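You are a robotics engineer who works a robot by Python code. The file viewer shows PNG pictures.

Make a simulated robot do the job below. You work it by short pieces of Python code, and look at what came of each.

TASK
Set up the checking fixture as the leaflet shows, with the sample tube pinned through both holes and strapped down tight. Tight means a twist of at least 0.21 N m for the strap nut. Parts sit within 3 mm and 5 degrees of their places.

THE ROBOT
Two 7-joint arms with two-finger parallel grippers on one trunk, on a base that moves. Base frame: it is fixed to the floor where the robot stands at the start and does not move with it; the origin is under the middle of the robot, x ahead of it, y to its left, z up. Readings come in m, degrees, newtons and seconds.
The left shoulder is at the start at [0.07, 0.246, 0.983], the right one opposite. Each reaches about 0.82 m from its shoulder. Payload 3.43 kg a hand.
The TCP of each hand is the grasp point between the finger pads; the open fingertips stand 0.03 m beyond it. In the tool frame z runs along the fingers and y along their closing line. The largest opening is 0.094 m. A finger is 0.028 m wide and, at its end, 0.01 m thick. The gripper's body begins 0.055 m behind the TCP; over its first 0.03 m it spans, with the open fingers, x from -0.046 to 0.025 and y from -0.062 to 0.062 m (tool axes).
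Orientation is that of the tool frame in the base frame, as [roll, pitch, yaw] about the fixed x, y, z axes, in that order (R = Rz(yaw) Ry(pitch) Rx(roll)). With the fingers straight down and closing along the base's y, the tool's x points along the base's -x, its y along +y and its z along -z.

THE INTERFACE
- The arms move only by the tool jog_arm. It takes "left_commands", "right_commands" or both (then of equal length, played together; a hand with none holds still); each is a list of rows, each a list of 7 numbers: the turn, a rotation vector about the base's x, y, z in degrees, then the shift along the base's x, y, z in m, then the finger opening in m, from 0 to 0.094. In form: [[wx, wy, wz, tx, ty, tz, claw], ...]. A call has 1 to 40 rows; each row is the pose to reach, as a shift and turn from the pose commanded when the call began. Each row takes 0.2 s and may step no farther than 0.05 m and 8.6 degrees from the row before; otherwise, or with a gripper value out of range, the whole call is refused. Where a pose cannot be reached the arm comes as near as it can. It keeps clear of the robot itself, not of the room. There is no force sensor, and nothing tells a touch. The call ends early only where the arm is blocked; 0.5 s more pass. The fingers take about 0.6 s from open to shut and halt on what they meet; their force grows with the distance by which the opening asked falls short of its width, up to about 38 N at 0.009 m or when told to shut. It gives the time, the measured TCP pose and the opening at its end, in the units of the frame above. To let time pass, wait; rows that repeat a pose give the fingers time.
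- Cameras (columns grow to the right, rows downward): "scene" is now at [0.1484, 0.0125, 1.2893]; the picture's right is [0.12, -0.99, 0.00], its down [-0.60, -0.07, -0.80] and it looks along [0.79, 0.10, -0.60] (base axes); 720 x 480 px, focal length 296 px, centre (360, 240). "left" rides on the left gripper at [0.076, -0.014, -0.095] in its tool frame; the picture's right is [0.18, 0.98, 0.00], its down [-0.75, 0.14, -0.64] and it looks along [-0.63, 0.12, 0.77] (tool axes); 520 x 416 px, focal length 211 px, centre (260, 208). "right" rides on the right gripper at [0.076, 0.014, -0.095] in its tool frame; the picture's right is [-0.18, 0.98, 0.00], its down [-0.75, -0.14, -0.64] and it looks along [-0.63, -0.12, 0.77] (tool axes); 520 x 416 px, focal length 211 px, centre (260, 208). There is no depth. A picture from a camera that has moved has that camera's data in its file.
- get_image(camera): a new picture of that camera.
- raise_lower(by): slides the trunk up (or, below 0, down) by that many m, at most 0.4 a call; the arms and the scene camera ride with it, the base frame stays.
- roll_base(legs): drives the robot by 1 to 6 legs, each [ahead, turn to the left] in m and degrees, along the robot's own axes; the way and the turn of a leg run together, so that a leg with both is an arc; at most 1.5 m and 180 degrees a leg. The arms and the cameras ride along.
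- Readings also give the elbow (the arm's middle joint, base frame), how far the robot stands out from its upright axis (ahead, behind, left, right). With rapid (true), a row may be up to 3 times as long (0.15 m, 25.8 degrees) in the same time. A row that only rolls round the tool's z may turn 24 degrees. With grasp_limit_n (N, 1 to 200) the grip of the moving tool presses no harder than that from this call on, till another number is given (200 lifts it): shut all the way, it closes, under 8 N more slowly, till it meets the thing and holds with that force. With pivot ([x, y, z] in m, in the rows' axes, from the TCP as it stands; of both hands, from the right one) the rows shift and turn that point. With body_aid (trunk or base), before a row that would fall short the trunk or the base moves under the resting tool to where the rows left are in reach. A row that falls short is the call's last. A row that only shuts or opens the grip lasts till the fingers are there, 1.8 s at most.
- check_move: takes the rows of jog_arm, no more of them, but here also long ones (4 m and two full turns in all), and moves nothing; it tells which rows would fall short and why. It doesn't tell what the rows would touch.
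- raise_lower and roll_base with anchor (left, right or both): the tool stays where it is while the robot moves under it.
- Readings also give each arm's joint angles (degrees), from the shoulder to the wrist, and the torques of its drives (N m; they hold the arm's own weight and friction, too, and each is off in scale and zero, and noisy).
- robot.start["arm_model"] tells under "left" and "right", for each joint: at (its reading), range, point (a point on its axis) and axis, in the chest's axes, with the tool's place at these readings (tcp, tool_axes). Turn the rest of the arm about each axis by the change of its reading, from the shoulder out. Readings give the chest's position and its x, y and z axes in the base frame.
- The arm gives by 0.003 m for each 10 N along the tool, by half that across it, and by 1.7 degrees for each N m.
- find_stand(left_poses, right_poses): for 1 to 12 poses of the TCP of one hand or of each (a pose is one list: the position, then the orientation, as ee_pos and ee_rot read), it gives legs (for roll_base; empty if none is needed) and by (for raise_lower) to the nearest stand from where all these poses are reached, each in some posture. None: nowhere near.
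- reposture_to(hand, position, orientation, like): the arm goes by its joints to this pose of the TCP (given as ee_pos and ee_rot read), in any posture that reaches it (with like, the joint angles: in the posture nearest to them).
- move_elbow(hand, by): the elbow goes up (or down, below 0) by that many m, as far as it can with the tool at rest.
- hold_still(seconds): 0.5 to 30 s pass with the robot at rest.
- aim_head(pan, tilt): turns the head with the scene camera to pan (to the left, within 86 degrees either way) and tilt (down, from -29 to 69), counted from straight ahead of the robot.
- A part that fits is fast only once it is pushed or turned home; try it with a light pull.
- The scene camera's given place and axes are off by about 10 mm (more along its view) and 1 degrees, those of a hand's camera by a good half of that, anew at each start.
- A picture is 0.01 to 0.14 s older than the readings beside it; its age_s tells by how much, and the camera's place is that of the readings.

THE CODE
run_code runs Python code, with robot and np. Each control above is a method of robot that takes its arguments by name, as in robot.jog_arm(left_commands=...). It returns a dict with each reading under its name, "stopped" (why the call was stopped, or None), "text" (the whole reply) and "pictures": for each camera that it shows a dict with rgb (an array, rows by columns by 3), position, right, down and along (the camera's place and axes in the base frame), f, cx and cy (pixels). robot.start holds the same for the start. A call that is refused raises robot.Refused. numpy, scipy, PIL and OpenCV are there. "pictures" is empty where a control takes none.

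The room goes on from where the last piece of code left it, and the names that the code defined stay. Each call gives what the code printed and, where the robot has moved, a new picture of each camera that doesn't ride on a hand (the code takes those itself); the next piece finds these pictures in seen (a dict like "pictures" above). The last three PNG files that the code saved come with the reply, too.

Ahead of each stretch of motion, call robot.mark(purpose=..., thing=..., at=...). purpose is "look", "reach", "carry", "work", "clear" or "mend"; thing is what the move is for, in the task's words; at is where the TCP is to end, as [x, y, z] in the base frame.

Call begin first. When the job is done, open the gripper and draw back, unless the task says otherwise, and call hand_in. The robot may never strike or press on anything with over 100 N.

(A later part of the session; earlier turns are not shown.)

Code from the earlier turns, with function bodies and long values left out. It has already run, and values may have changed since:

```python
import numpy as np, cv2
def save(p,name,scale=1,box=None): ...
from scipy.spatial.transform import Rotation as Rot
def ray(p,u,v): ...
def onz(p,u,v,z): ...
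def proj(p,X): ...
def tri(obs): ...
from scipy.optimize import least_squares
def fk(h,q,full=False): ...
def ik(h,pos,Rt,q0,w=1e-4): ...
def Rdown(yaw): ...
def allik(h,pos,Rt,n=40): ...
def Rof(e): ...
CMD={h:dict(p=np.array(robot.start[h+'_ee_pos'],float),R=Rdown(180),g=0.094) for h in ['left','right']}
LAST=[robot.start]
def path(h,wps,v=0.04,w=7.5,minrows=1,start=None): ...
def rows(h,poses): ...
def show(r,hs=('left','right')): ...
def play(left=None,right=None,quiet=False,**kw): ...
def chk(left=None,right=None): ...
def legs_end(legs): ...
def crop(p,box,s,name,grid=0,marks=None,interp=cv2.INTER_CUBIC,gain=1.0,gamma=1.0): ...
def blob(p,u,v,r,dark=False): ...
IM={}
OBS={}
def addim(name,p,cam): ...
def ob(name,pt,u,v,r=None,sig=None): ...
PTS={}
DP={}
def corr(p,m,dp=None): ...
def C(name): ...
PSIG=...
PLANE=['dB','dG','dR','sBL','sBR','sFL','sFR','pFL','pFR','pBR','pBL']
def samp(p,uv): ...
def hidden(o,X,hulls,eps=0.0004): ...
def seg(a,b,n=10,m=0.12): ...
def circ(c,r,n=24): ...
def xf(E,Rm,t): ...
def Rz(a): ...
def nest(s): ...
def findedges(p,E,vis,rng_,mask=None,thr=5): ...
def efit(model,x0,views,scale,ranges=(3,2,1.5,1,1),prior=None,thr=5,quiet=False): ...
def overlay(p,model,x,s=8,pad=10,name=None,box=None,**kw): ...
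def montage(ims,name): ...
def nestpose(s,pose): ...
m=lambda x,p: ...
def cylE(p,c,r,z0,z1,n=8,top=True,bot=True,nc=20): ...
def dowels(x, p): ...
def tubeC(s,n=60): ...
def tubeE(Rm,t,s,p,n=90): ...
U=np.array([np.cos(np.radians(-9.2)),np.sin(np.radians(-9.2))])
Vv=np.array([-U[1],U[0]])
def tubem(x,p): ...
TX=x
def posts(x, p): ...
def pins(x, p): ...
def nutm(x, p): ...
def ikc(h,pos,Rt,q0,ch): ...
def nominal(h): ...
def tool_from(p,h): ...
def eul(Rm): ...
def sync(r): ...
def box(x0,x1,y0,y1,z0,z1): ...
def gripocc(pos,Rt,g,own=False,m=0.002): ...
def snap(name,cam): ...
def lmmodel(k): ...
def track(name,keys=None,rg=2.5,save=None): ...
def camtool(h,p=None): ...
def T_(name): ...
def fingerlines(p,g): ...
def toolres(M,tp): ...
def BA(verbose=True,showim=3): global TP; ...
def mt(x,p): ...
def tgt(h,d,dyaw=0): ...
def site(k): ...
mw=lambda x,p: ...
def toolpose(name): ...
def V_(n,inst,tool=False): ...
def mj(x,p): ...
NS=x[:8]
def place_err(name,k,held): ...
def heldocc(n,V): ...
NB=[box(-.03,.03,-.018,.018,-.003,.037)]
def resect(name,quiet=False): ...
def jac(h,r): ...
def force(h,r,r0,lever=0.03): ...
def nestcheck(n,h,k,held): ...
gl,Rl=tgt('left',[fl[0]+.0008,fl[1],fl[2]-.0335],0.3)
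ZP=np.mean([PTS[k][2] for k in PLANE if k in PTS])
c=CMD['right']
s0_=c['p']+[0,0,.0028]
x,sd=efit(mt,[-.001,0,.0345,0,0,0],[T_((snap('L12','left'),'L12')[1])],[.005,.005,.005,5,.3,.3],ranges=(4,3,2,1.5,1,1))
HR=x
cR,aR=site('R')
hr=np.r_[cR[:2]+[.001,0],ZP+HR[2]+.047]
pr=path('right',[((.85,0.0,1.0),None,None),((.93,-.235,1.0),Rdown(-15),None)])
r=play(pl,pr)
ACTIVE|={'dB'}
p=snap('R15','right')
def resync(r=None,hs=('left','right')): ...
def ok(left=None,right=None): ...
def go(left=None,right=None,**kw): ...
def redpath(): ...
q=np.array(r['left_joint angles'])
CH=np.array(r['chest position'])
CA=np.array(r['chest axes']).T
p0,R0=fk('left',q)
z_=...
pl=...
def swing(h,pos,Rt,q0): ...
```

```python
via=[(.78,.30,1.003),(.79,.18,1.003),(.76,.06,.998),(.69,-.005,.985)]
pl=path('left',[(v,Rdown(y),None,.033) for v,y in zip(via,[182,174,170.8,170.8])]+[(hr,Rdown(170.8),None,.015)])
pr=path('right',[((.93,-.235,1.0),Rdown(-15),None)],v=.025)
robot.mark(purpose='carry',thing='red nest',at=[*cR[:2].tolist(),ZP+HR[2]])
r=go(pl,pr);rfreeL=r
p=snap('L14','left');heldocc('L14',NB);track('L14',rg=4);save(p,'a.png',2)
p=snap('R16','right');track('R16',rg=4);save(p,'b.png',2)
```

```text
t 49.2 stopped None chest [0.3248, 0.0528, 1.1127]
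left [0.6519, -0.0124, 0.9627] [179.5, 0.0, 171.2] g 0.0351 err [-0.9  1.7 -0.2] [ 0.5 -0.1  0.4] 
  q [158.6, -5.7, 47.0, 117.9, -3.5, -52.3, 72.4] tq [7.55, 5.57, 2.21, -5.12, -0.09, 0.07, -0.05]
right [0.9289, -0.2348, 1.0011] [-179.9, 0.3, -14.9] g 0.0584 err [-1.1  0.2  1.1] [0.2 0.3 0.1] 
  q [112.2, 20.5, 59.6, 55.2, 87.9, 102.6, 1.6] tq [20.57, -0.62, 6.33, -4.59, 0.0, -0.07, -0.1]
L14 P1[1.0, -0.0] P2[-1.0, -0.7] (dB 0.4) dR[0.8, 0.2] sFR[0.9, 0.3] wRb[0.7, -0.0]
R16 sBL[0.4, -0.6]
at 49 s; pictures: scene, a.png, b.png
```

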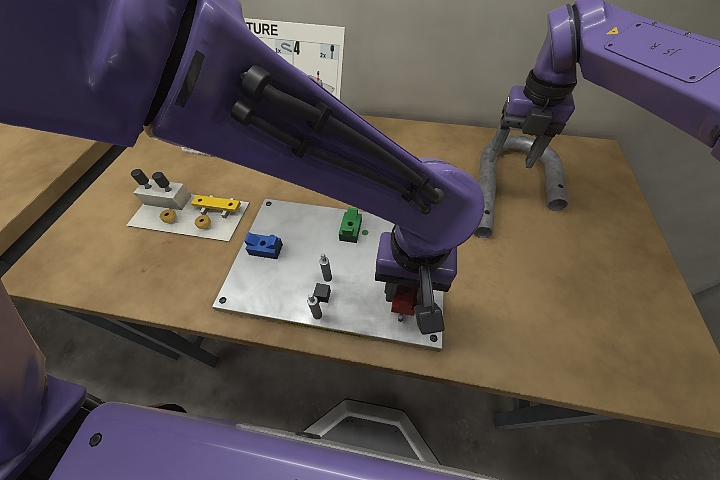

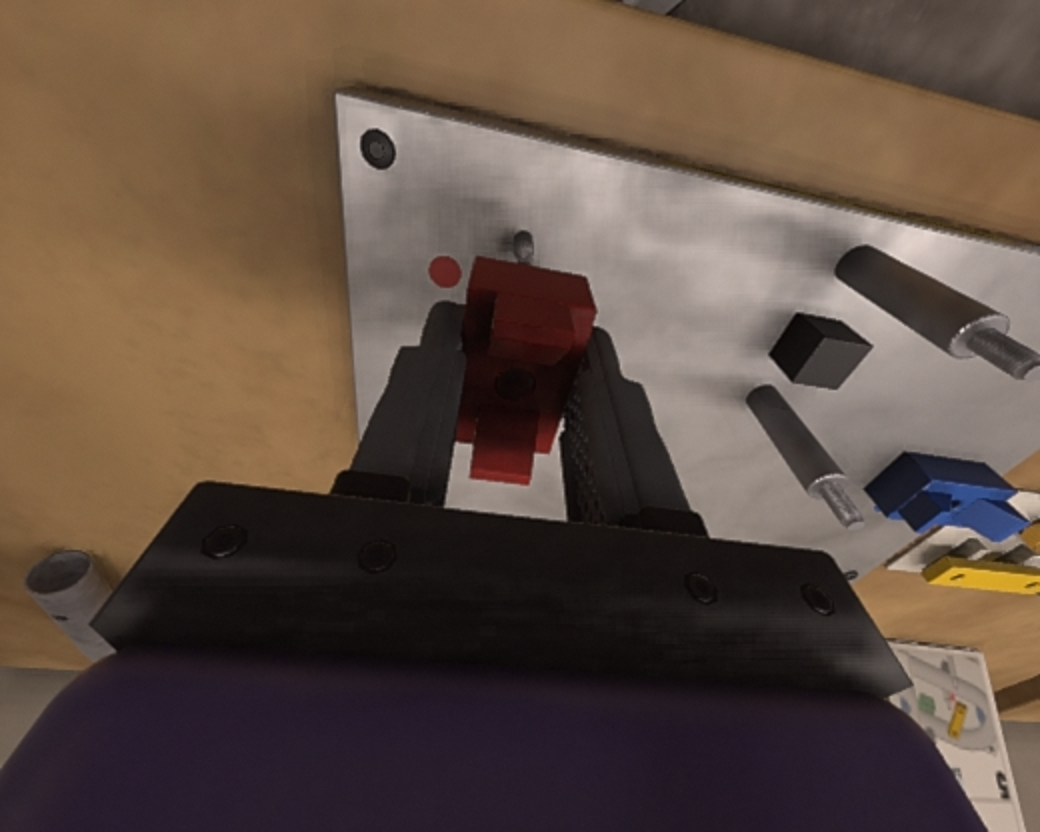

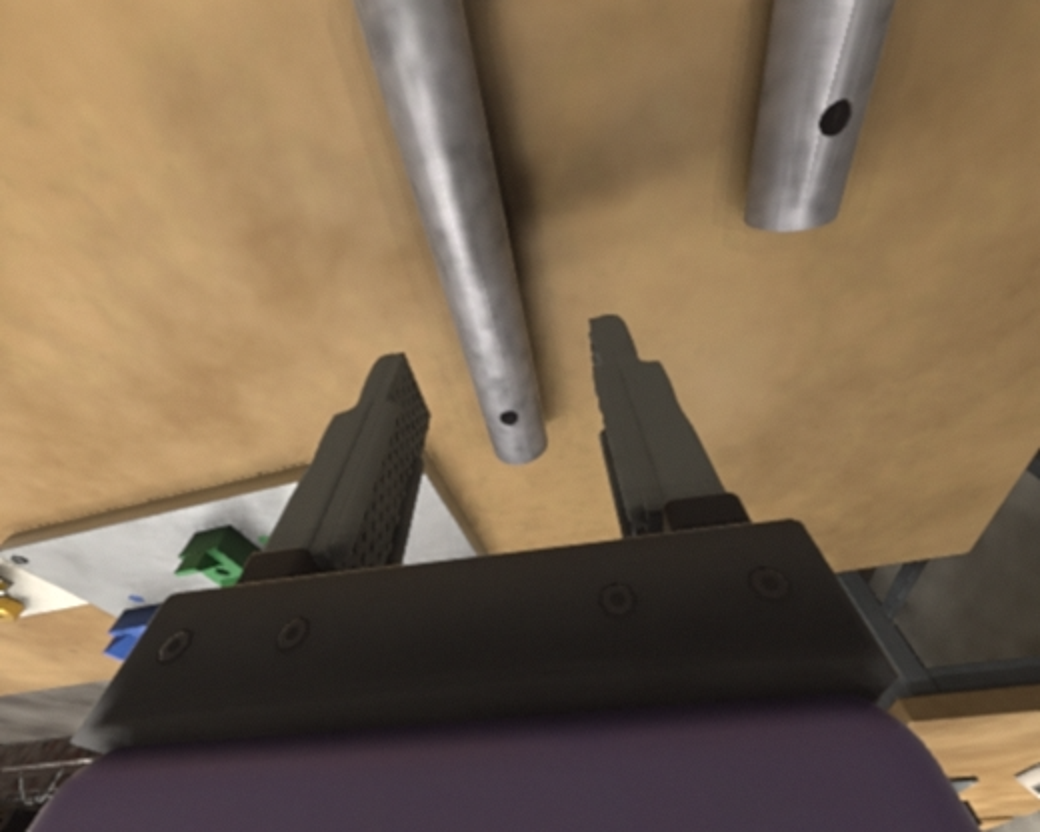

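```python
ob('L14','pFR',167.7,46.7)
OBS['L13'].pop('dB',None);OBS['R16']={}
BA(['wRa','wRb','P1','P2'],2)
ZP=np.mean([PTS[k][2] for k in PLANE if k in PTS]);ZT=ZP-.020
x,sd=efit(mt,HR,[T_('L14')],[.005,.005,.005,5,.3,.3],ranges=(3,2,1.5,1,1));print(x[:3]*1e3,x[3:]);HR=x
overlay(T_('L14'),mt,x,s=6,name='a.png',gamma=.6)
d,da=place_err('L14','R',HR)
```

```text
scene [-0.6  7.7 19.8] [-0.4  -0.74  0.18] sd [0.9 1.1 0.9] [0.1  0.07 0.06]
left [0.7 0.9 2.4] [-0.2   0.16  0.  ] sd [0.2 0.5 0.8] [0.1  0.07 0.06]
right [ 5.  -3.6  2.9] [0.74 0.2  0.68] sd [0.2 0.5 0.8] [0.08 0.06 0.06]
tool [ 24.2 -64.9  39.5  21.7  13.4   1.1  29.2] rms 0.59
R15 rms 0.06 [-0.8 -0.7 -0.1] [ 0.04 -0.06  0.04] {}
L14 rms 0.04 [-0.4 -0.1 -0.2] [ 0.01 -0.03 -0.01] {}
P1 [0.639  0.1303 0.9416] [0.5 0.5 1.1]
P2 [0.7101 0.1185 0.9414] [0.6 0.4 1.2]
wRa [ 0.6704 -0.0172  0.8803] [0.3 0.4 0.9]
wRb [ 0.6329 -0.011   0.8803] [0.3 0.4 0.9]
edges [132] med px 0.17
[-1.7414 -0.0624 36.044 ] [-0.3555 -0.0416  0.7916]
tool [ 0.6521 -0.0139  0.9624] [179.4598  -0.0492 170.9708] vs cmd [-0.7  0.2 -0.5] | to go [ -2.14  -0.17 -46.07] dyaw -0.62 tilt [-0.74  0.7 ]
at 49 s; pictures: a.png
```

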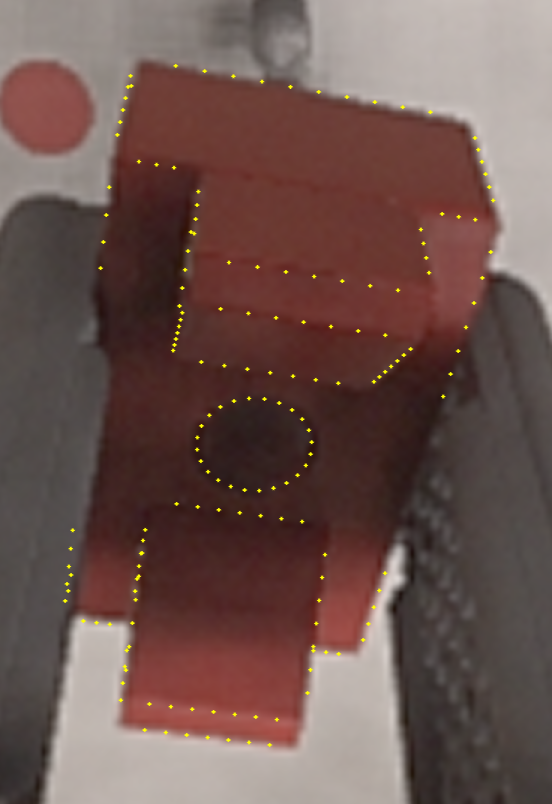

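```python
def correct(name,dp,dR):
    tp,tR=toolpose(name);c=IM[name]['cmd'][IM[name]['cam']]
    return c['p']+dp-tp,dR@tR.T@c['R']
cR,aR=site('R');dR=Rdown(aR+180-0.15);dp=cR-dR@HR[:3]
seat,Rn=correct('L14',dp,dR);print(seat-CMD['left']['p'])
robot.mark(purpose='carry',thing='red nest',at=seat.tolist())
r=go(path('left',[(seat+[0,0,.02],Rn,None,.010),(seat+[0,0,.0085],None,None,.004)]))
force('left',r,rfreeL)
d,da,x=nestcheck('L15','left','R',HR)
if abs(d[2])<.0105:
    seat=CMD['left']['p']+[d[0]*.5,d[1]*.5,d[2]]
    r=play(path('left',[(seat+[0,0,-.003],None,None,.0035)]));force('left',r,rfreeL)
    d,da,x=nestcheck('L16','left','R',HR)
```

```text
[-0.0021  0.0002 -0.0461]
t 50.8 stopped None chest [0.3249, 0.053, 1.1128]
left [0.6488, -0.0123, 0.9262] [-179.6, 0.2, 170.4] g 0.0351 err [-1.9  1.6  0.8] [ 0.1 -0.2  0. ] 
  q [155.4, -9.0, 45.3, 119.4, -6.8, -44.1, 70.2] tq [7.69, 5.64, 2.23, -4.22, -0.05, 0.09, 0.01]
force on hand [ 0.4 -0.1  1.8] moment [ 0.02  0.02 -0.03]
L15 sFR[-1.6, -0.2]
L15 1 pts rms 0.01 [ 0.7 -0.   0.2] [-0.    0.03  0.02]
edges [143] med px 0.17
[-1.7907  0.1072 36.1738] [-0.4015 -0.3421  0.7906]
tool [ 0.6495 -0.0132  0.9266] [-179.6102    0.1351  170.5886] vs cmd [-1.1  0.7  1.2] | to go [  0.28  -0.48 -10.13] dyaw -0.27 tilt [-0.66  0.06]
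t 51.9 stopped None chest [0.3229, 0.0536, 1.1138]
left [0.6498, -0.0121, 0.917] [-179.8, 0.2, 170.5] g 0.0351 err [-1.   2.1  4.8] [ 0.3 -0.2  0.1] 
  q [154.4, -10.4, 44.7, 119.1, -7.4, -42.4, 70.0] tq [5.77, 4.09, 1.32, -3.36, 0.05, 0.18, -0.02]
force on hand [0.2 0.4 8. ] moment [ 0.03 -0.02 -0.05]
L16 sFR[-1.1, 0.8]
L16 1 pts rms 0.01 [ 0.5 -0.4 -0. ] [0.02 0.02 0.02]
edges [143] med px 0.17
[-1.7767  0.065  36.187 ] [-0.3971 -0.235   0.7849]
tool [ 0.6492 -0.0136  0.9168] [-179.8144    0.2404  170.5695] vs cmd [-1.6  0.6  4.6] | to go [ 0.54 -0.16 -0.34] dyaw -0.25 tilt [-0.53  0.14]
at 52 s; pictures: scene
```

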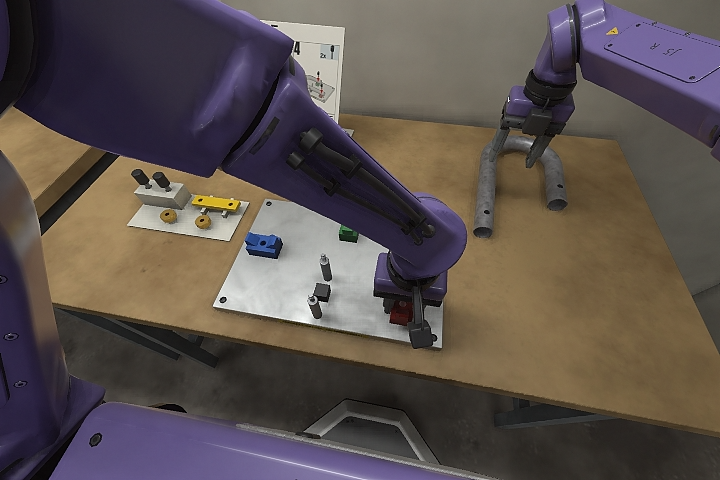

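```python
c=CMD['left'];s0_=c['p']+[0,0,.0042]
pl=path('left',[(s0_,None,None,.003)]);pl+=[(s0_,pl[-1][1],.056)]*3
pl+=path('left',[(s0_+[0,0,.05],None,None,.025),((.72,.03,1.015),None,None),((.79,.2,1.03),None,None),((.80,.42,1.04),Rdown(171),.05)],start=pl[-1])
robot.mark(purpose='clear',thing='red nest',at=[.80,.42,1.04])
r=go(pl)
ACTIVE-={'wRa','wRb'};ACTIVE-={'dB'}
snap('S13','scene');track('S13');snap('L17','left');track('L17')
resect('S13');resect('L17')
OBS['R16']={};track('R16');resect('R16')
x,sd=efit(tubem,TX,[C(n) for n in ['S2','S3','S13','R15','R16']],[.005,.005,3,.001,.002,.002,.001,.002,.002,.001],ranges=(4,3,2,1.5,1,1));TX=x;print(x[:3],x[3:]*1e3)
NW={}
for k in 'BGR':
    x,sd=efit(mw,np.r_[site(k)[0],site(k)[1]],[C('S13')]+([C('L17')] if k=='B' else []),[.002,.002,.0003,2],ranges=(2,1.5,1,1));NW[k]=x;print(k,np.round((x[:3]-site(k)[0])*1e3,1),x[3]-site(k)[1])
montage([overlay(C('R16'),tubem,TX,s=2,box=(0,0,520,416))],'a.png');save(IM['L17'],'b.png',2)
```

```text
t 57.2 stopped None chest [0.3247, 0.0538, 1.1106]
left [0.799, 0.4199, 1.0405] [179.6, -0.1, 171.0] g 0.0503 err [-1.  -0.1  0.5] [ 0.4  0.  -0. ] 
  q [170.6, 84.8, 26.1, 109.8, -31.9, -130.9, 70.2] tq [6.94, -9.78, 10.73, -1.16, 0.04, -0.01, 0.02]
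S13 P1[-0.0, 0.1] P2[-0.0, 0.1] dG[0.0, 0.1] dR[-0.0, 0.0] n1[-0.2, -0.1] n2[-0.2, 0.1] sBL[0.0, 0.1] sBR[0.0, 0.1] sFL[-0.1, 0.1] sFR[-0.0, 0.1] st1[-0.1, -0.0] st2[-0.0, -0.1]
L17 n2[0.7, 0.0] sBL[0.3, 0.0] st1[0.7, -0.1]
S13 12 pts rms 0.05 [-0.1 -0.1  0.2] [ 0.    0.02 -0.01]
L17 3 pts rms 0.09 [-0.8 -0.1  0.6] [-0.   -0.02 -0.  ]
R16 sBL[-0.9, -1.4]
R16 1 pts rms 0.04 [0.3 0.8 0.1] [-0.09  0.07 -0.14]
edges [240, 238, 210, 51, 82] med px 0.14
[  1.0299  -0.3249 164.6915] [ 74.801  240.9052 120.8896  18.8315  40.5183  40.3091   5.4542]
edges [188, 198] med px 0.12
B [-0.5  0.   0.1] -0.010279753696678995
edges [199] med px 0.20
G [-0.5 -0.2  0.1] -0.08057724471882288
edges [218] med px 0.19
R [-1.9  0.7  4.5] 0.04420275890712766
at 57 s; pictures: scene, a.png, b.png
```

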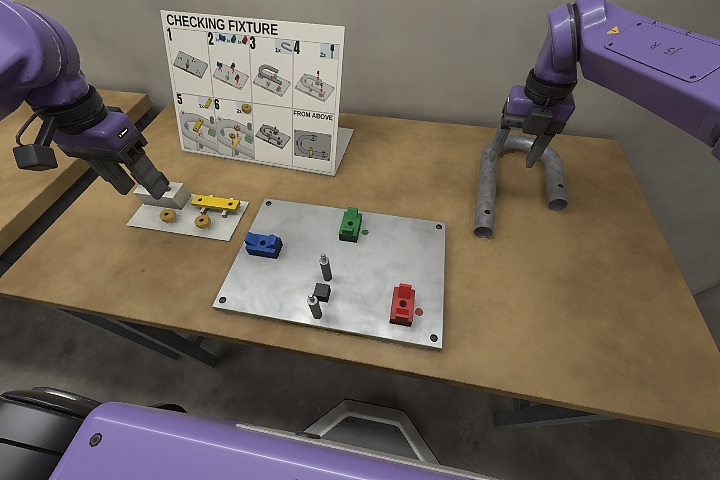

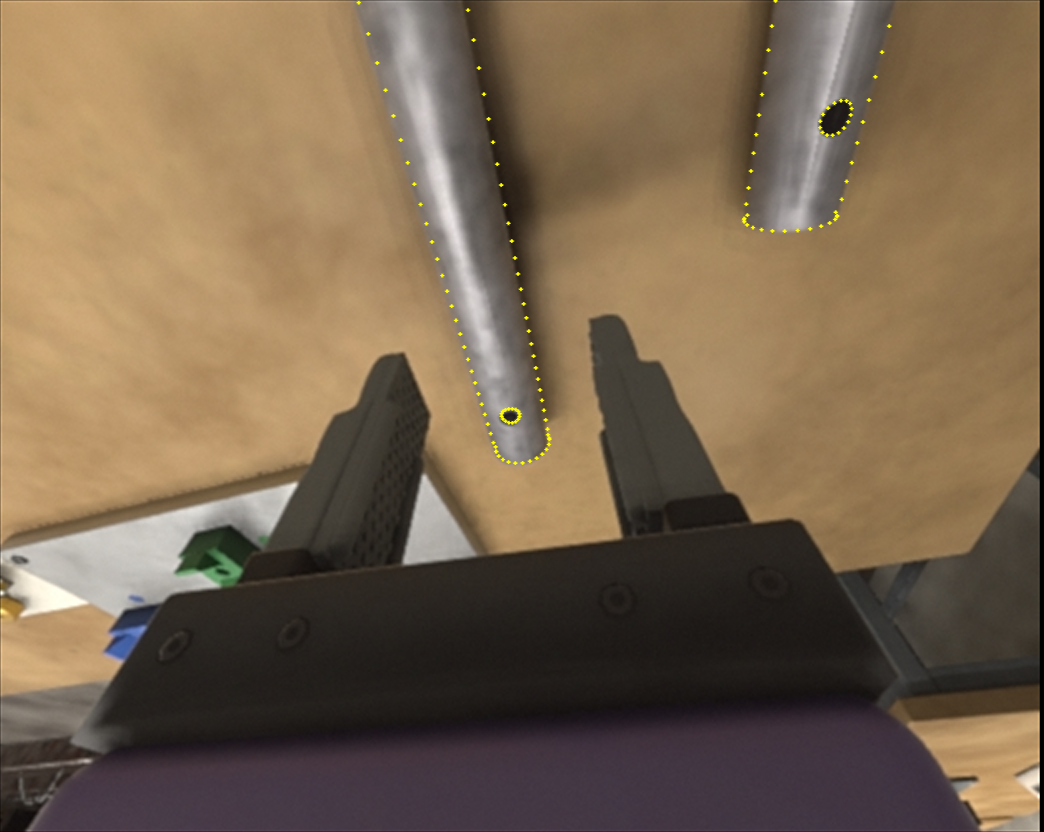

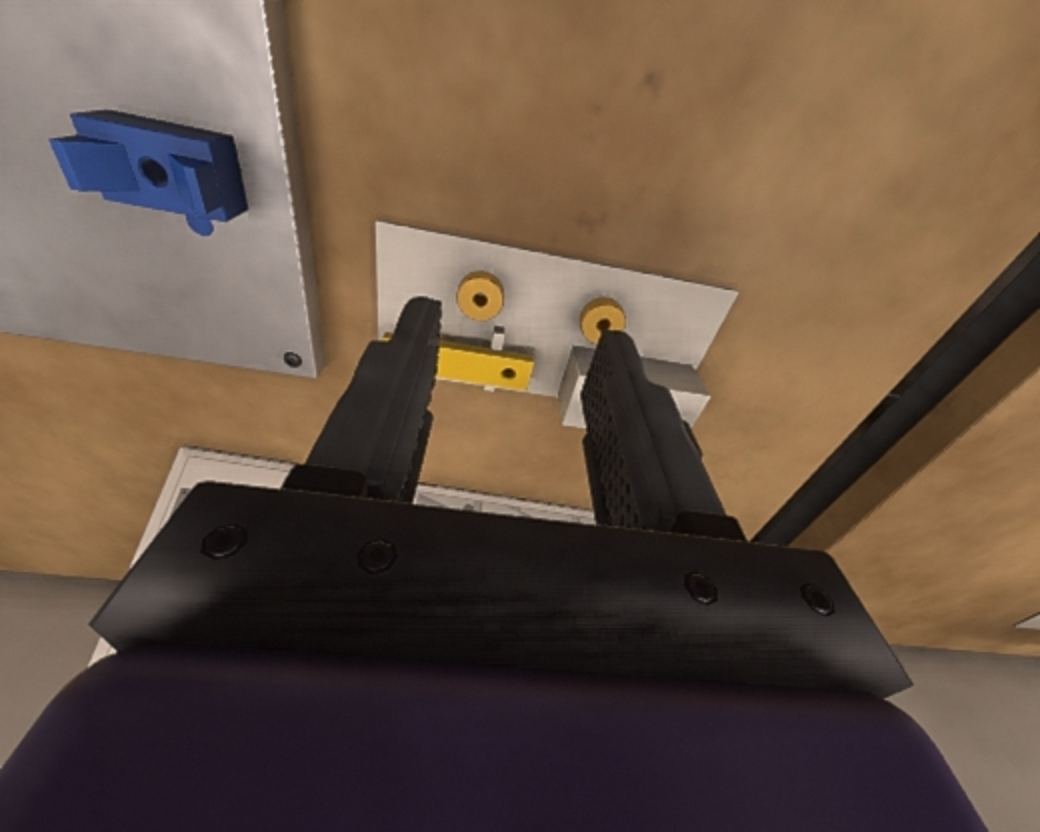

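```python
montage([crop(IM[n],(0,200,260,416),3,None,20) for n in ['R2','R3']],'a.png')
CH=np.array(r['chest position']);CA=np.array(r['chest axes']).T
print((C('S13')['position']-CH)@CA)
for z in (1.15,1.2): print([(onz(C('S13'),u,v,z)-CH)@CA for u,v in [(105,404),(290,432),(480,470)]])
gp=np.r_[TX[:2]+Rz(TX[2])[:2,:2]@np.array([.028,-.075]),.896];print(gp)
print(robot.find_stand(right_poses=[[*gp,180,0,-15.3],[*gp[:2],1.0,180,0,-15.3]])['text'])
for fw in [.035,.045,.055]:
    for pos,yaw in [(gp,-15.3),(gp+[0,0,.03],-15.3),(gp+[-.03,0,.1],-15.3),((.679,.155,1.03),80.7),((.679,.155,.94),80.7)]:
        q,e=ikc('right',pos,Rdown(yaw),np.array(r['right_joint angles']),CH+CA[:,0]*fw);print(fw,q.round(0),round(e,3))
```

```text
[0.134  0.0147 0.2582]
[array([0.1248, 0.1858, 0.0394]), array([0.1315, 0.0612, 0.0394]), array([ 0.1332, -0.0538,  0.0394])]
[array([0.1269, 0.1467, 0.0894]), array([0.1321, 0.0506, 0.0894]), array([ 0.1334, -0.0382,  0.0894])]
[ 1.0227 -0.2451  0.896 ]
legs: [[0.0, -18.4], [0.2372, 0.0], [0.0, 18.4]]
by: 0.0
0.035 [ 91.  -0.  59.  11.  89. 101. -15.] 0.005
0.035 [ 94.  -0.  58.  11.  89. 105. -17.] 0.005
0.035 [108.  13.  59.  39.  88. 106.  -7.] 0.0
0.035 [122.  -8.  86.  93.  92.  97. -23.] 0.0
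0.035 [113. -10.  79.  96.  86.  88. -15.] 0.0
0.045 [ 94.   4.  59.  21.  89. 100. -10.] 0.0
0.045 [ 97.   5.  59.  22.  89. 103. -11.] 0.0
0.045 [110.  16.  59.  46.  88. 104.  -3.] 0.0
0.045 [122.  -8.  86.  94.  92.  97. -21.] 0.0
0.045 [113. -10.  79.  97.  86.  87. -13.] 0.0
0.055 [97. 10. 60. 34. 89. 96. -3.] 0.0
0.055 [100.  10.  60.  34.  89.  99.  -5.] 0.0
0.055 [111.  19.  59.  51.  88. 103.   0.] 0.0
0.055 [122.  -8.  87.  95.  92.  96. -19.] 0.0
0.055 [113. -10.  80.  99.  86.  87. -11.] 0.0
at 57 s; pictures: scene, a.png
```

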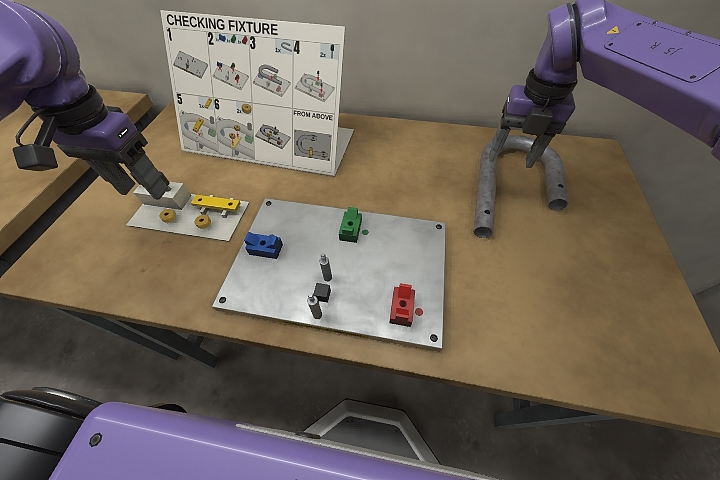

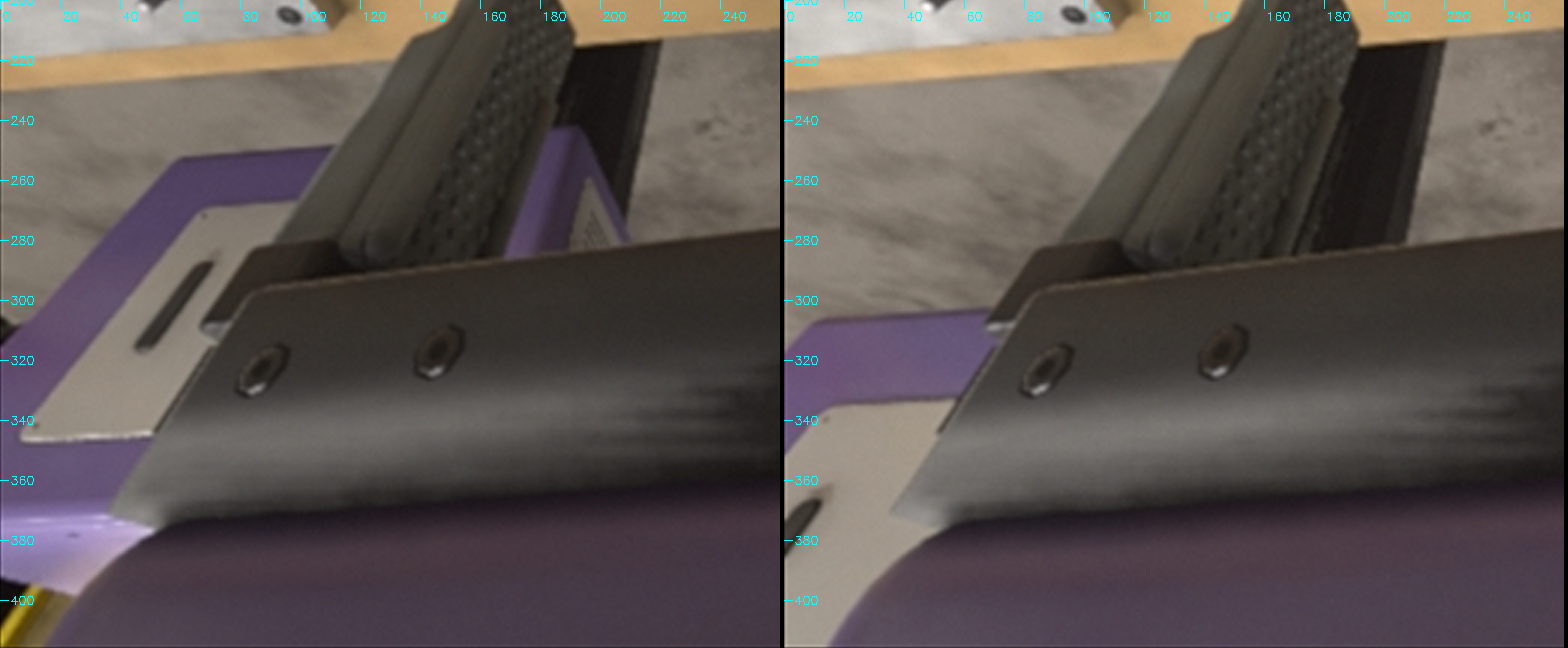

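```python
robot.mark(purpose='reach',thing='sample tube',at=gp.tolist())
r=robot.roll_base(legs=[[0.065,0]]);print(r['stopped'],r['robot x, y, heading'],r['chest position']);resync(r)
pr=path('right',[(gp+[0,0,.055],Rdown(TX[2]-180),.06)],v=.018)
r=go(right=pr);rfreeR=r
snap('S14','scene');track('S14');resect('S14');p=snap('R17','right')
def tubet(x,p):
    Rm=Rot.from_rotvec(np.radians(x[3:6])).as_matrix()@np.diag([-1,1,-1]);g=np.array([.028,-TX[3],0])
    return tubeE(Rm,x[:3]-Rm@g,TX[3:],p,n=180)
x,sd=efit(tubet,[0,0,.072,0,0,0],[T_('R17')],[.004,.004,.003,.2,.2,1],ranges=(5,4,3,2,1.5,1,1));print(x[:3]*1e3,x[3:],sd);HT=x
overlay(T_('R17'),tubet,x,s=2,box=(0,0,520,416),name='a.png')
```

```text
None [0.3889, 0.0407, -8.8] [0.3865, 0.0425, 1.1118]
left [0.8617 0.4094 1.0415] [179.6558   0.0056 170.9911] [170.6, 84.8, 26.1, 109.8, -31.9, -130.9, 70.2] elbow [0.5717, 0.5523, 1.1468]
right [ 0.9915 -0.2464  1.0009] [-179.879     0.1348  -14.9572] [112.3, 20.5, 59.6, 55.1, 87.9, 102.7, 1.6] elbow [0.6696, -0.3262, 1.2032]
t 60.9 stopped None chest [0.3889, 0.0419, 1.1124]
right [1.026, -0.2451, 0.9492] [-179.9, 0.1, -15.2] g 0.0601 err [ 3.3  0.  -1.8] [0.1 0.1 0.1] 
  q [103.2, 12.5, 59.6, 39.3, 88.5, 100.7, -3.3] tq [22.52, 0.61, 4.88, -4.31, 0.01, -0.09, -0.06]
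S14 P1[-0.1, -0.1] P2[-0.1, 0.1] dG[-0.1, -0.1] dR[-0.0, 0.0] n1[-0.1, -0.2] n2[-0.1, -0.0] sBL[-0.0, 0.0] sBR[-0.2, 0.1] sFL[-0.0, 0.0] sFR[-0.0, 0.1] st1[-0.2, -0.0] st2[-0.0, -0.1]
S14 12 pts rms 0.08 [-0. -0.  0.] [-0.    0.01 -0.02]
edges [266] med px 0.12
[-2.3894  0.2597 69.9227] [ 0.3636 -0.0351  0.0367] [0.0001 0.     0.0003 0.1389 0.0853 0.0503]
at 61 s; pictures: scene, a.png
```

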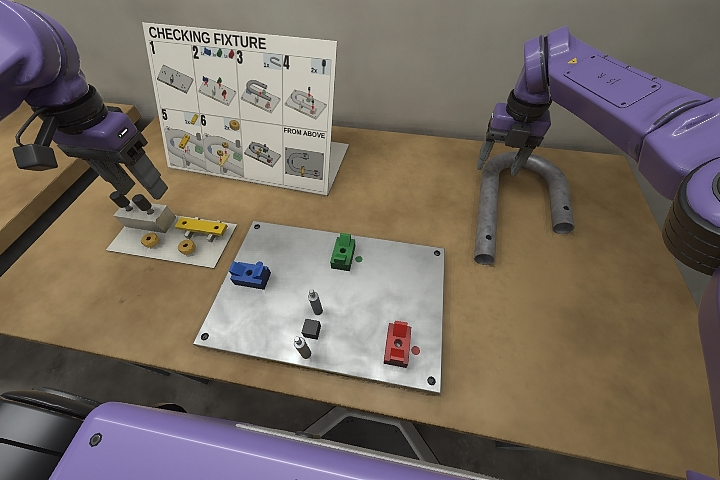

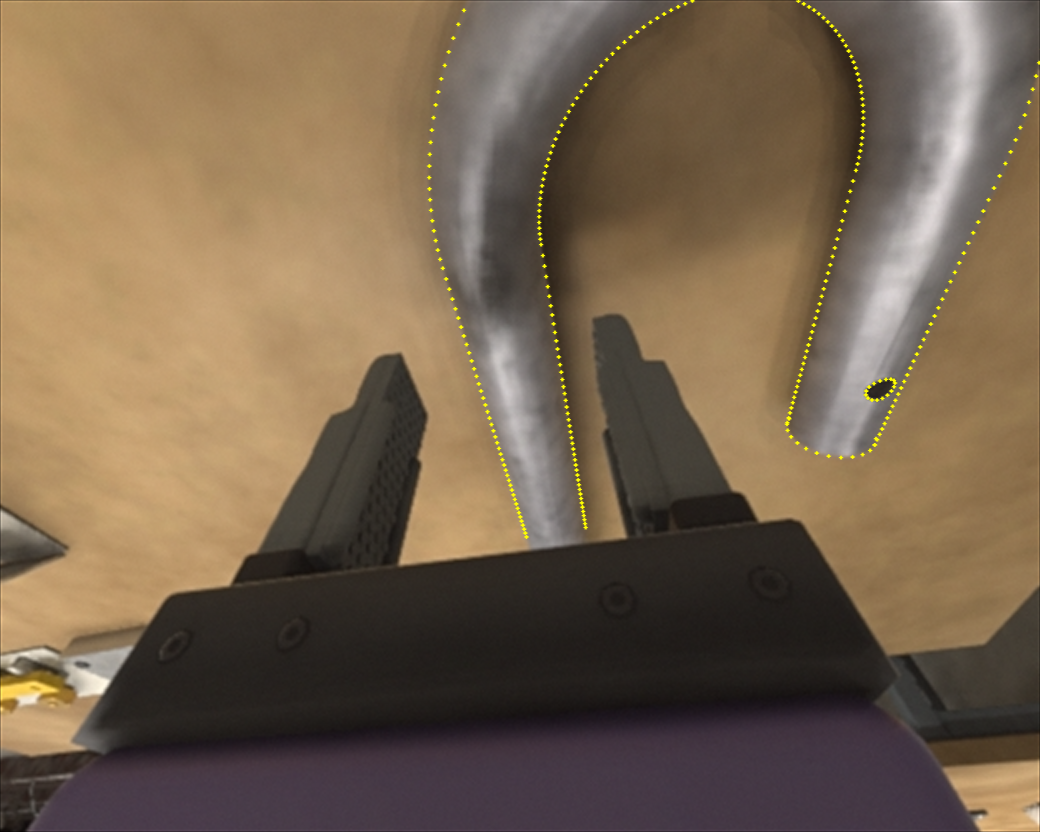

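```python
gt,Rt_=tgt('right',[HT[0],HT[1],HT[2]-.0155],0)
pr=path('right',[(gt,Rt_,None)],v=.014);pr+=[(gt,Rt_,.06),(gt,Rt_,0.0),(gt,Rt_,0.0),(gt,Rt_,0.0)]
robot.mark(purpose='reach',thing='sample tube',at=gt.tolist())
r=go(right=pr);rg0=r
snap('R18','right')
x,sd=efit(tubet,[0,0,.0155,0,0,0],[T_('R18')],[.004,.004,.003,1,1,1],ranges=(5,4,3,2,1.5,1,1));print(x[:3]*1e3,x[3:]);HT0=x
robot.mark(purpose='carry',thing='sample tube',at=[.679,.155,.938])
r=go(right=path('right',[(gt+[-.004,0,.012],None,None,.006),(gt+[-.012,0,.035],None,None,.012)]))
force('right',r,rfreeR,0.015)
snap('R19','right')
x,sd=efit(tubet,HT0,[T_('R19')],[.004,.004,.003,5,5,1],ranges=(8,6,4,3,2,1.5,1,1));print(x[:3]*1e3,x[3:]);HT=x
overlay(T_('R19'),tubet,x,s=2,box=(0,0,520,416),name='a.png')
```

```text
t 63.0 stopped None chest [0.389, 0.042, 1.1124]
right [1.0227, -0.2442, 0.896] [-179.9, 0.2, -15.1] g 0.0364 err [ 2.4  0.6 -0.6] [0.1 0.2 0.2] 
  q [98.4, 13.8, 60.5, 41.7, 88.3, 94.1, 1.0] tq [22.03, 0.09, 5.28, -4.3, 0.03, -0.1, -0.12]
edges [131] med px 0.10
[ 1.0747  0.4801 16.0115] [ 0.2719 -0.0499  0.0502]
t 64.4 stopped None chest [0.3886, 0.0411, 1.1125]
right [1.0111, -0.2443, 0.9294] [-179.4, 0.2, -15.2] g 0.0364 err [ 2.8  0.5 -2.2] [0.6 0.  0.1] 
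  q [103.5, 17.8, 60.7, 49.4, 88.0, 96.0, 3.1] tq [26.4, 0.14, 7.3, -5.77, -0.43, -0.16, -0.14]
force on hand [-0.1  1.4 -8. ] moment [ 0.09 -0.   -0.06]
edges [113] med px 0.09
[ 1.1107  0.5406 15.9208] [ 0.8978 -0.5907  0.0243]
at 64 s; pictures: scene, a.png
```

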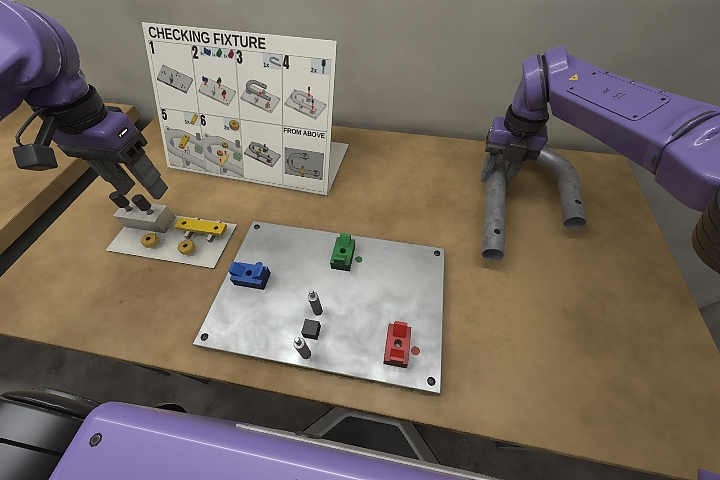

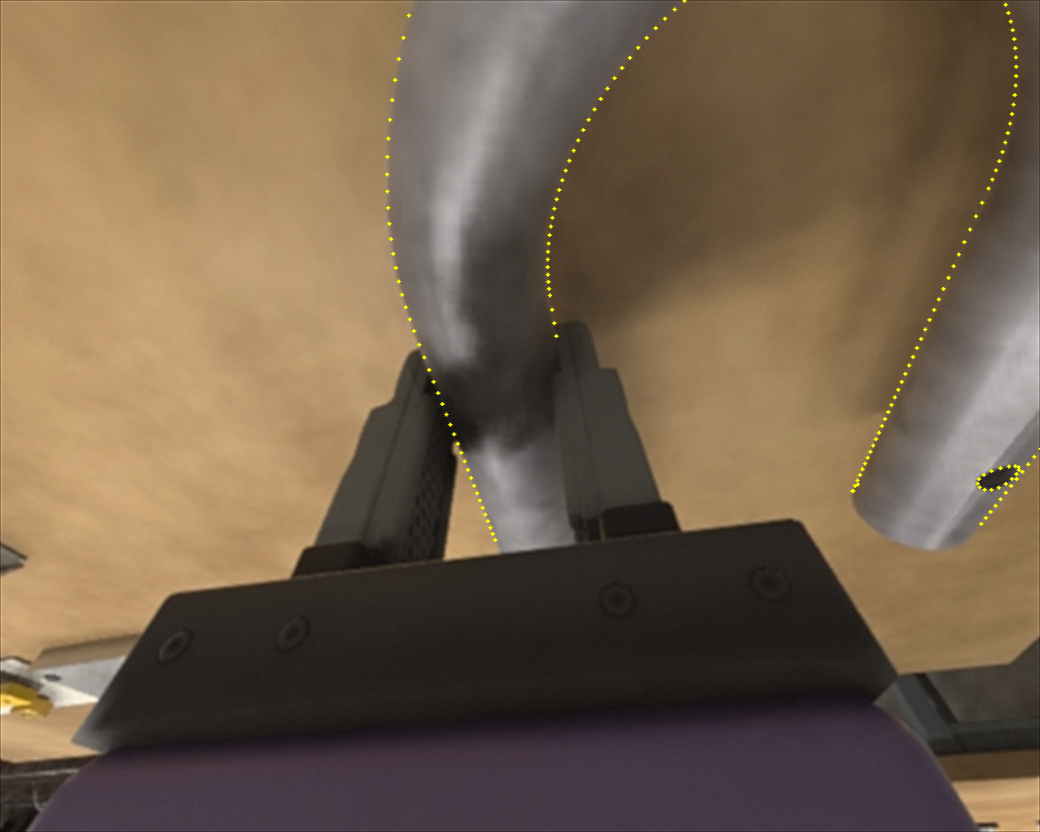

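```python
def tube_target(cr,cg):
    a=np.array([TX[4]-TX[7],-TX[3]]);b=np.array([TX[5]-TX[8],TX[3]])
    ang=np.degrees(np.arctan2(*(cg-cr)[1::-1])-np.arctan2(*(b-a)[::-1]));Rm=Rz(ang)
    t=np.r_[(cr+cg)[:2]/2-Rm[:2,:2]@(a+b)/2,ZP+.0233+.019];return Rm,t
def tube_in_tool(x):
    Rm=Rot.from_rotvec(np.radians(x[3:6])).as_matrix()@np.diag([-1,1,-1]);return Rm,x[:3]-Rm@np.array([.028,-TX[3],0])
TR,Tt=tube_target(site('R')[0],site('G')[0]);print(eul(TR),Tt,'apex',Tt+TR@[-TX[3],0,0],site('B')[0])
Ri,ti=tube_in_tool(HT);dR=TR@Ri.T;dp=Tt-dR@ti;print(dp,eul(dR))
sag=Rot.from_rotvec(Rz(96)@np.radians([-.5,0,0])).as_matrix()
Rend=sag@dR;hov=dp+[-.0015,0,.064]
def Rmid(y): return Rz(y-eul(dR)[2])@Rend
pr=path('right',[((.985,-.225,.985),Rmid(-10),None,.018),((.90,-.12,1.012),Rmid(20),None,.026),((.77,.05,1.014),Rmid(58),None,.026),((.70,.135,1.012),Rmid(78),None,.02),(hov,Rend,None,.01)],w=5)
print(len(pr),min((p+Rr@ti+Rr@Ri@[TX[4],-TX[3],0])[0] for p,Rr,g in pr))
robot.mark(purpose='carry',thing='sample tube',at=dp.tolist())
r=go(right=pr);rfreeR=r
p=snap('R20','right');save(p,'a.png',2);p=snap('L18','left');save(p,'b.png',2);snap('S15','scene');
```

```text
[  0.      0.    -99.298] [0.7581 0.1717 0.9225] apex [0.7702 0.2455 0.9225] [0.77   0.2452 0.8803]
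[0.6788 0.155  0.9384] [179.102   -0.5905  80.731 ]
27 0.6439901880403857
t 70.4 stopped None chest [0.388, 0.0419, 1.1124]
right [0.6782, 0.1554, 1.0009] [178.8, -0.4, 80.8] g 0.0368 err [ 0.9  0.4 -1.5] [-0.3  0.2  0.1] 
  q [120.0, -9.2, 85.5, 98.4, 89.7, 92.4, -13.8] tq [13.08, 7.93, 10.3, -5.5, -0.56, -0.45, -0.07]
at 70 s; pictures: scene, a.png, b.png
```

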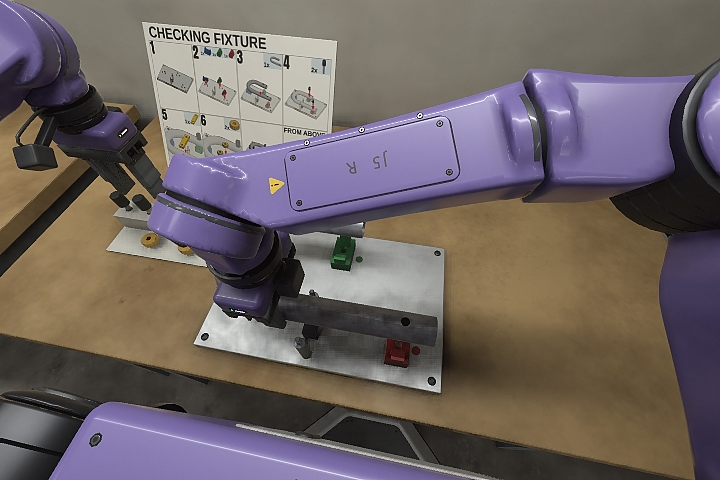

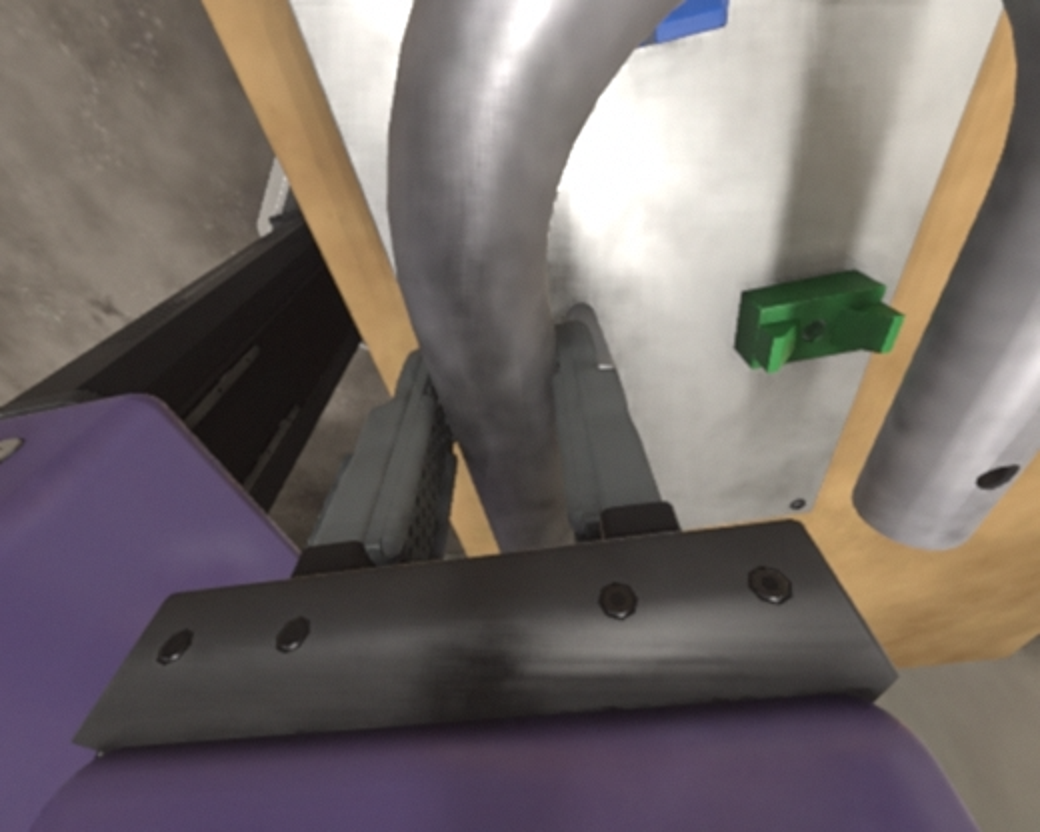

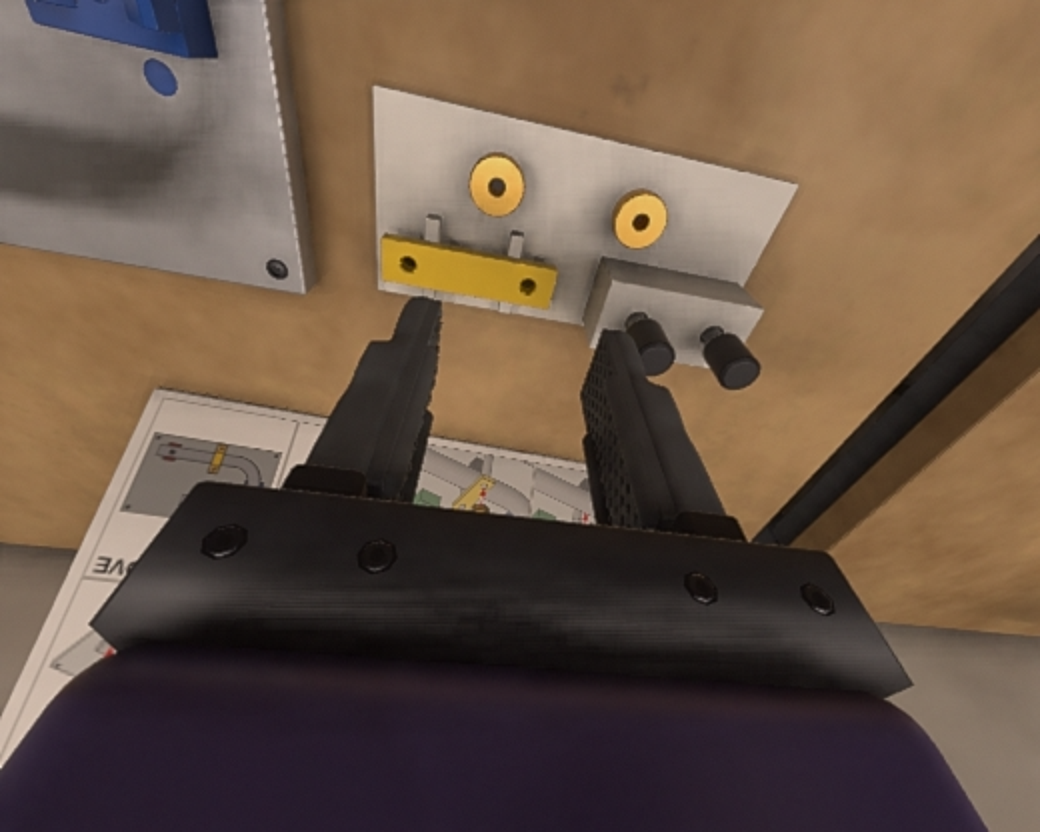

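```python
def tubeocc(Rm,t,m=.0015):
    Pc,T=tubeC(TX[3:],30);keep=[0]+list(range(5,20,1))+[len(Pc)-1];r_=TX[6]+m;a=np.arange(12)*np.pi/6
    rings=[Pc[i]+r_/np.cos(np.pi/12)*(np.outer(np.cos(a),np.cross(T[i],[0,0,1]))+np.outer(np.sin(a),[0,0,1])) for i in keep]
    return [np.vstack([u,v])@Rm.T+t for u,v in zip(rings[:-1],rings[1:])]
def postmodel(p,studs=True):
    E=[];V=[]
    for k in ('P1','P2'):
        c=PTS[k];e,v=cylE(p,c,.0079,ZP,ZP+.0613,n=14,nc=24);E.append(e);V.append(v)
        if studs:
            e,v=cylE(p,c,.0039,ZP+.0613,ZP+.078,n=6,top=False,bot=False);E.append(e);V.append(v)
    return np.vstack(E),V
def world(p,nests='BGR',studs=True):
    E=[];V=[];cs=[PTS[k] for k in ('pFL','pFR','pBR','pBL')]
    for a,b in zip(cs,cs[1:]+cs[:1]): E.append(seg(a,b,40,.02))
    for k in ['sBL','sBR','sFL','sFR','dB','dG','dR']: E.append(circ(PTS[k],LR[k[0]],20))
    for k in nests:
        e,v=nestpose(NS,NW[k]);E.append(e);V+=v
    e,v=postmodel(p,studs);E.append(e);V+=v
    return np.vstack(E),V
LR={'s':.0065,'d':.0075}
def eresect(name,occ=[],ranges=(4,3,2,1.5,1,1),out=None,extra=None,**kw):
    DP[name]=np.zeros(6);p=C(name);p['occ']=list(p.get('occ',[]))+occ;B=np.array([p['right'],p['down'],p['along']]).T;o=p['position']
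    E0,V0=world(p,**kw)
    if extra is not None:
        e,v=extra(p);E0=np.vstack([E0,e]);V0=V0+v
    keep=((E0[:,:3]-o)@p['along'])>0.03;E0=E0[keep]
    def mdl(x,p):
        Rw=B@Rot.from_rotvec(x[3:]).as_matrix().T@B.T;t=o-Rw@(o+B@x[:3]);return xf(E0,Rw,t),[v@Rw.T+t for v in V0]
    x,sd=efit(mdl,np.zeros(6),[p],PSIG[p['cam']]*.6,ranges=ranges,thr=7)
    DP[name]=x;print(name,np.round(x[:3]*1e3,1),np.round(np.degrees(x[3:]),2),'sd',np.round(sd[:3]*1e3,2))
    if out: overlay(p,mdl,x,s=2 if p['cam']!='scene' else 4,box=(0,0,520,416) if p['cam']!='scene' else (170,200,470,410),name=out)
# refit nests and shape with the present calibration
for n in ['S13','S14']: resect(n,True)
for k in 'BGR':
    vs=[C('S13'),C('S14')]+[C(n) for n in {'B':['L17','L13','L14','R12'],'G':['R15'],'R':[]}[k]]
    x,sd=efit(mw,np.r_[site(k)[0][:2],ZP,site(k)[1]],vs,[.002,.002,.00002,2],ranges=(2,1.5,1,1));NW[k]=x;print(k,np.round((x[:3]-site(k)[0])*1e3,1),x[3]-site(k)[1])
x,sd=efit(tubet,HT,[T_('R20')],[.004,.004,.003,5,5,1],ranges=(3,2,1.5,1,1));print(x[:3]*1e3,x[3:]);HT=x
def tube_world(name):
    tp,tR=toolpose(name);Ri,ti=tube_in_tool(HT);return tR@Ri,tp+tR@ti
def tube_report(Rm,t):
    for k,loc in [('R',[TX[4]-TX[7],-TX[3],0]),('G',[TX[5]-TX[8],TX[3],0]),('B',[-TX[3],0,0])]:
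        d=t+Rm@loc-np.r_[NW[k][:2],ZP+.0423];print(k,'u,v,z mm',np.round(np.array([d[:2]@U,d[:2]@Vv,d[2]])*1e3,2),end=' | ')
    print()
DP.pop('R20',None);eresect('R20',tubeocc(*tube_world('R20')),out='a.png')
tube_report(*tube_world('R20'))
```

```text
edges [188, 203, 200, 190, 163, 159] med px 0.20
B [-0.4  0.1  0. ] -0.16066714948597394
edges [201, 211, 79] med px 0.20
G [-0.6 -0.2 -0.1] 0.204504048699226
edges [218, 217] med px 0.20
R [-0.1  0.  -0.1] 0.11798780936610243
edges [156] med px 0.13
[ 0.9723  0.33   16.6796] [ 0.5514 -0.4788 -0.0313]
edges [246] med px 0.20
R20 [ 0.3  0.4 -1.4] [-0.02 -0.09 -0.01] sd [0.33 0.21 0.18]
R u,v,z mm [ 0.08  0.8  62.48] | G u,v,z mm [ 0.19  0.62 63.77] | B u,v,z mm [ 0.51  0.89 62.65] |
at 70 s; pictures: a.png
```

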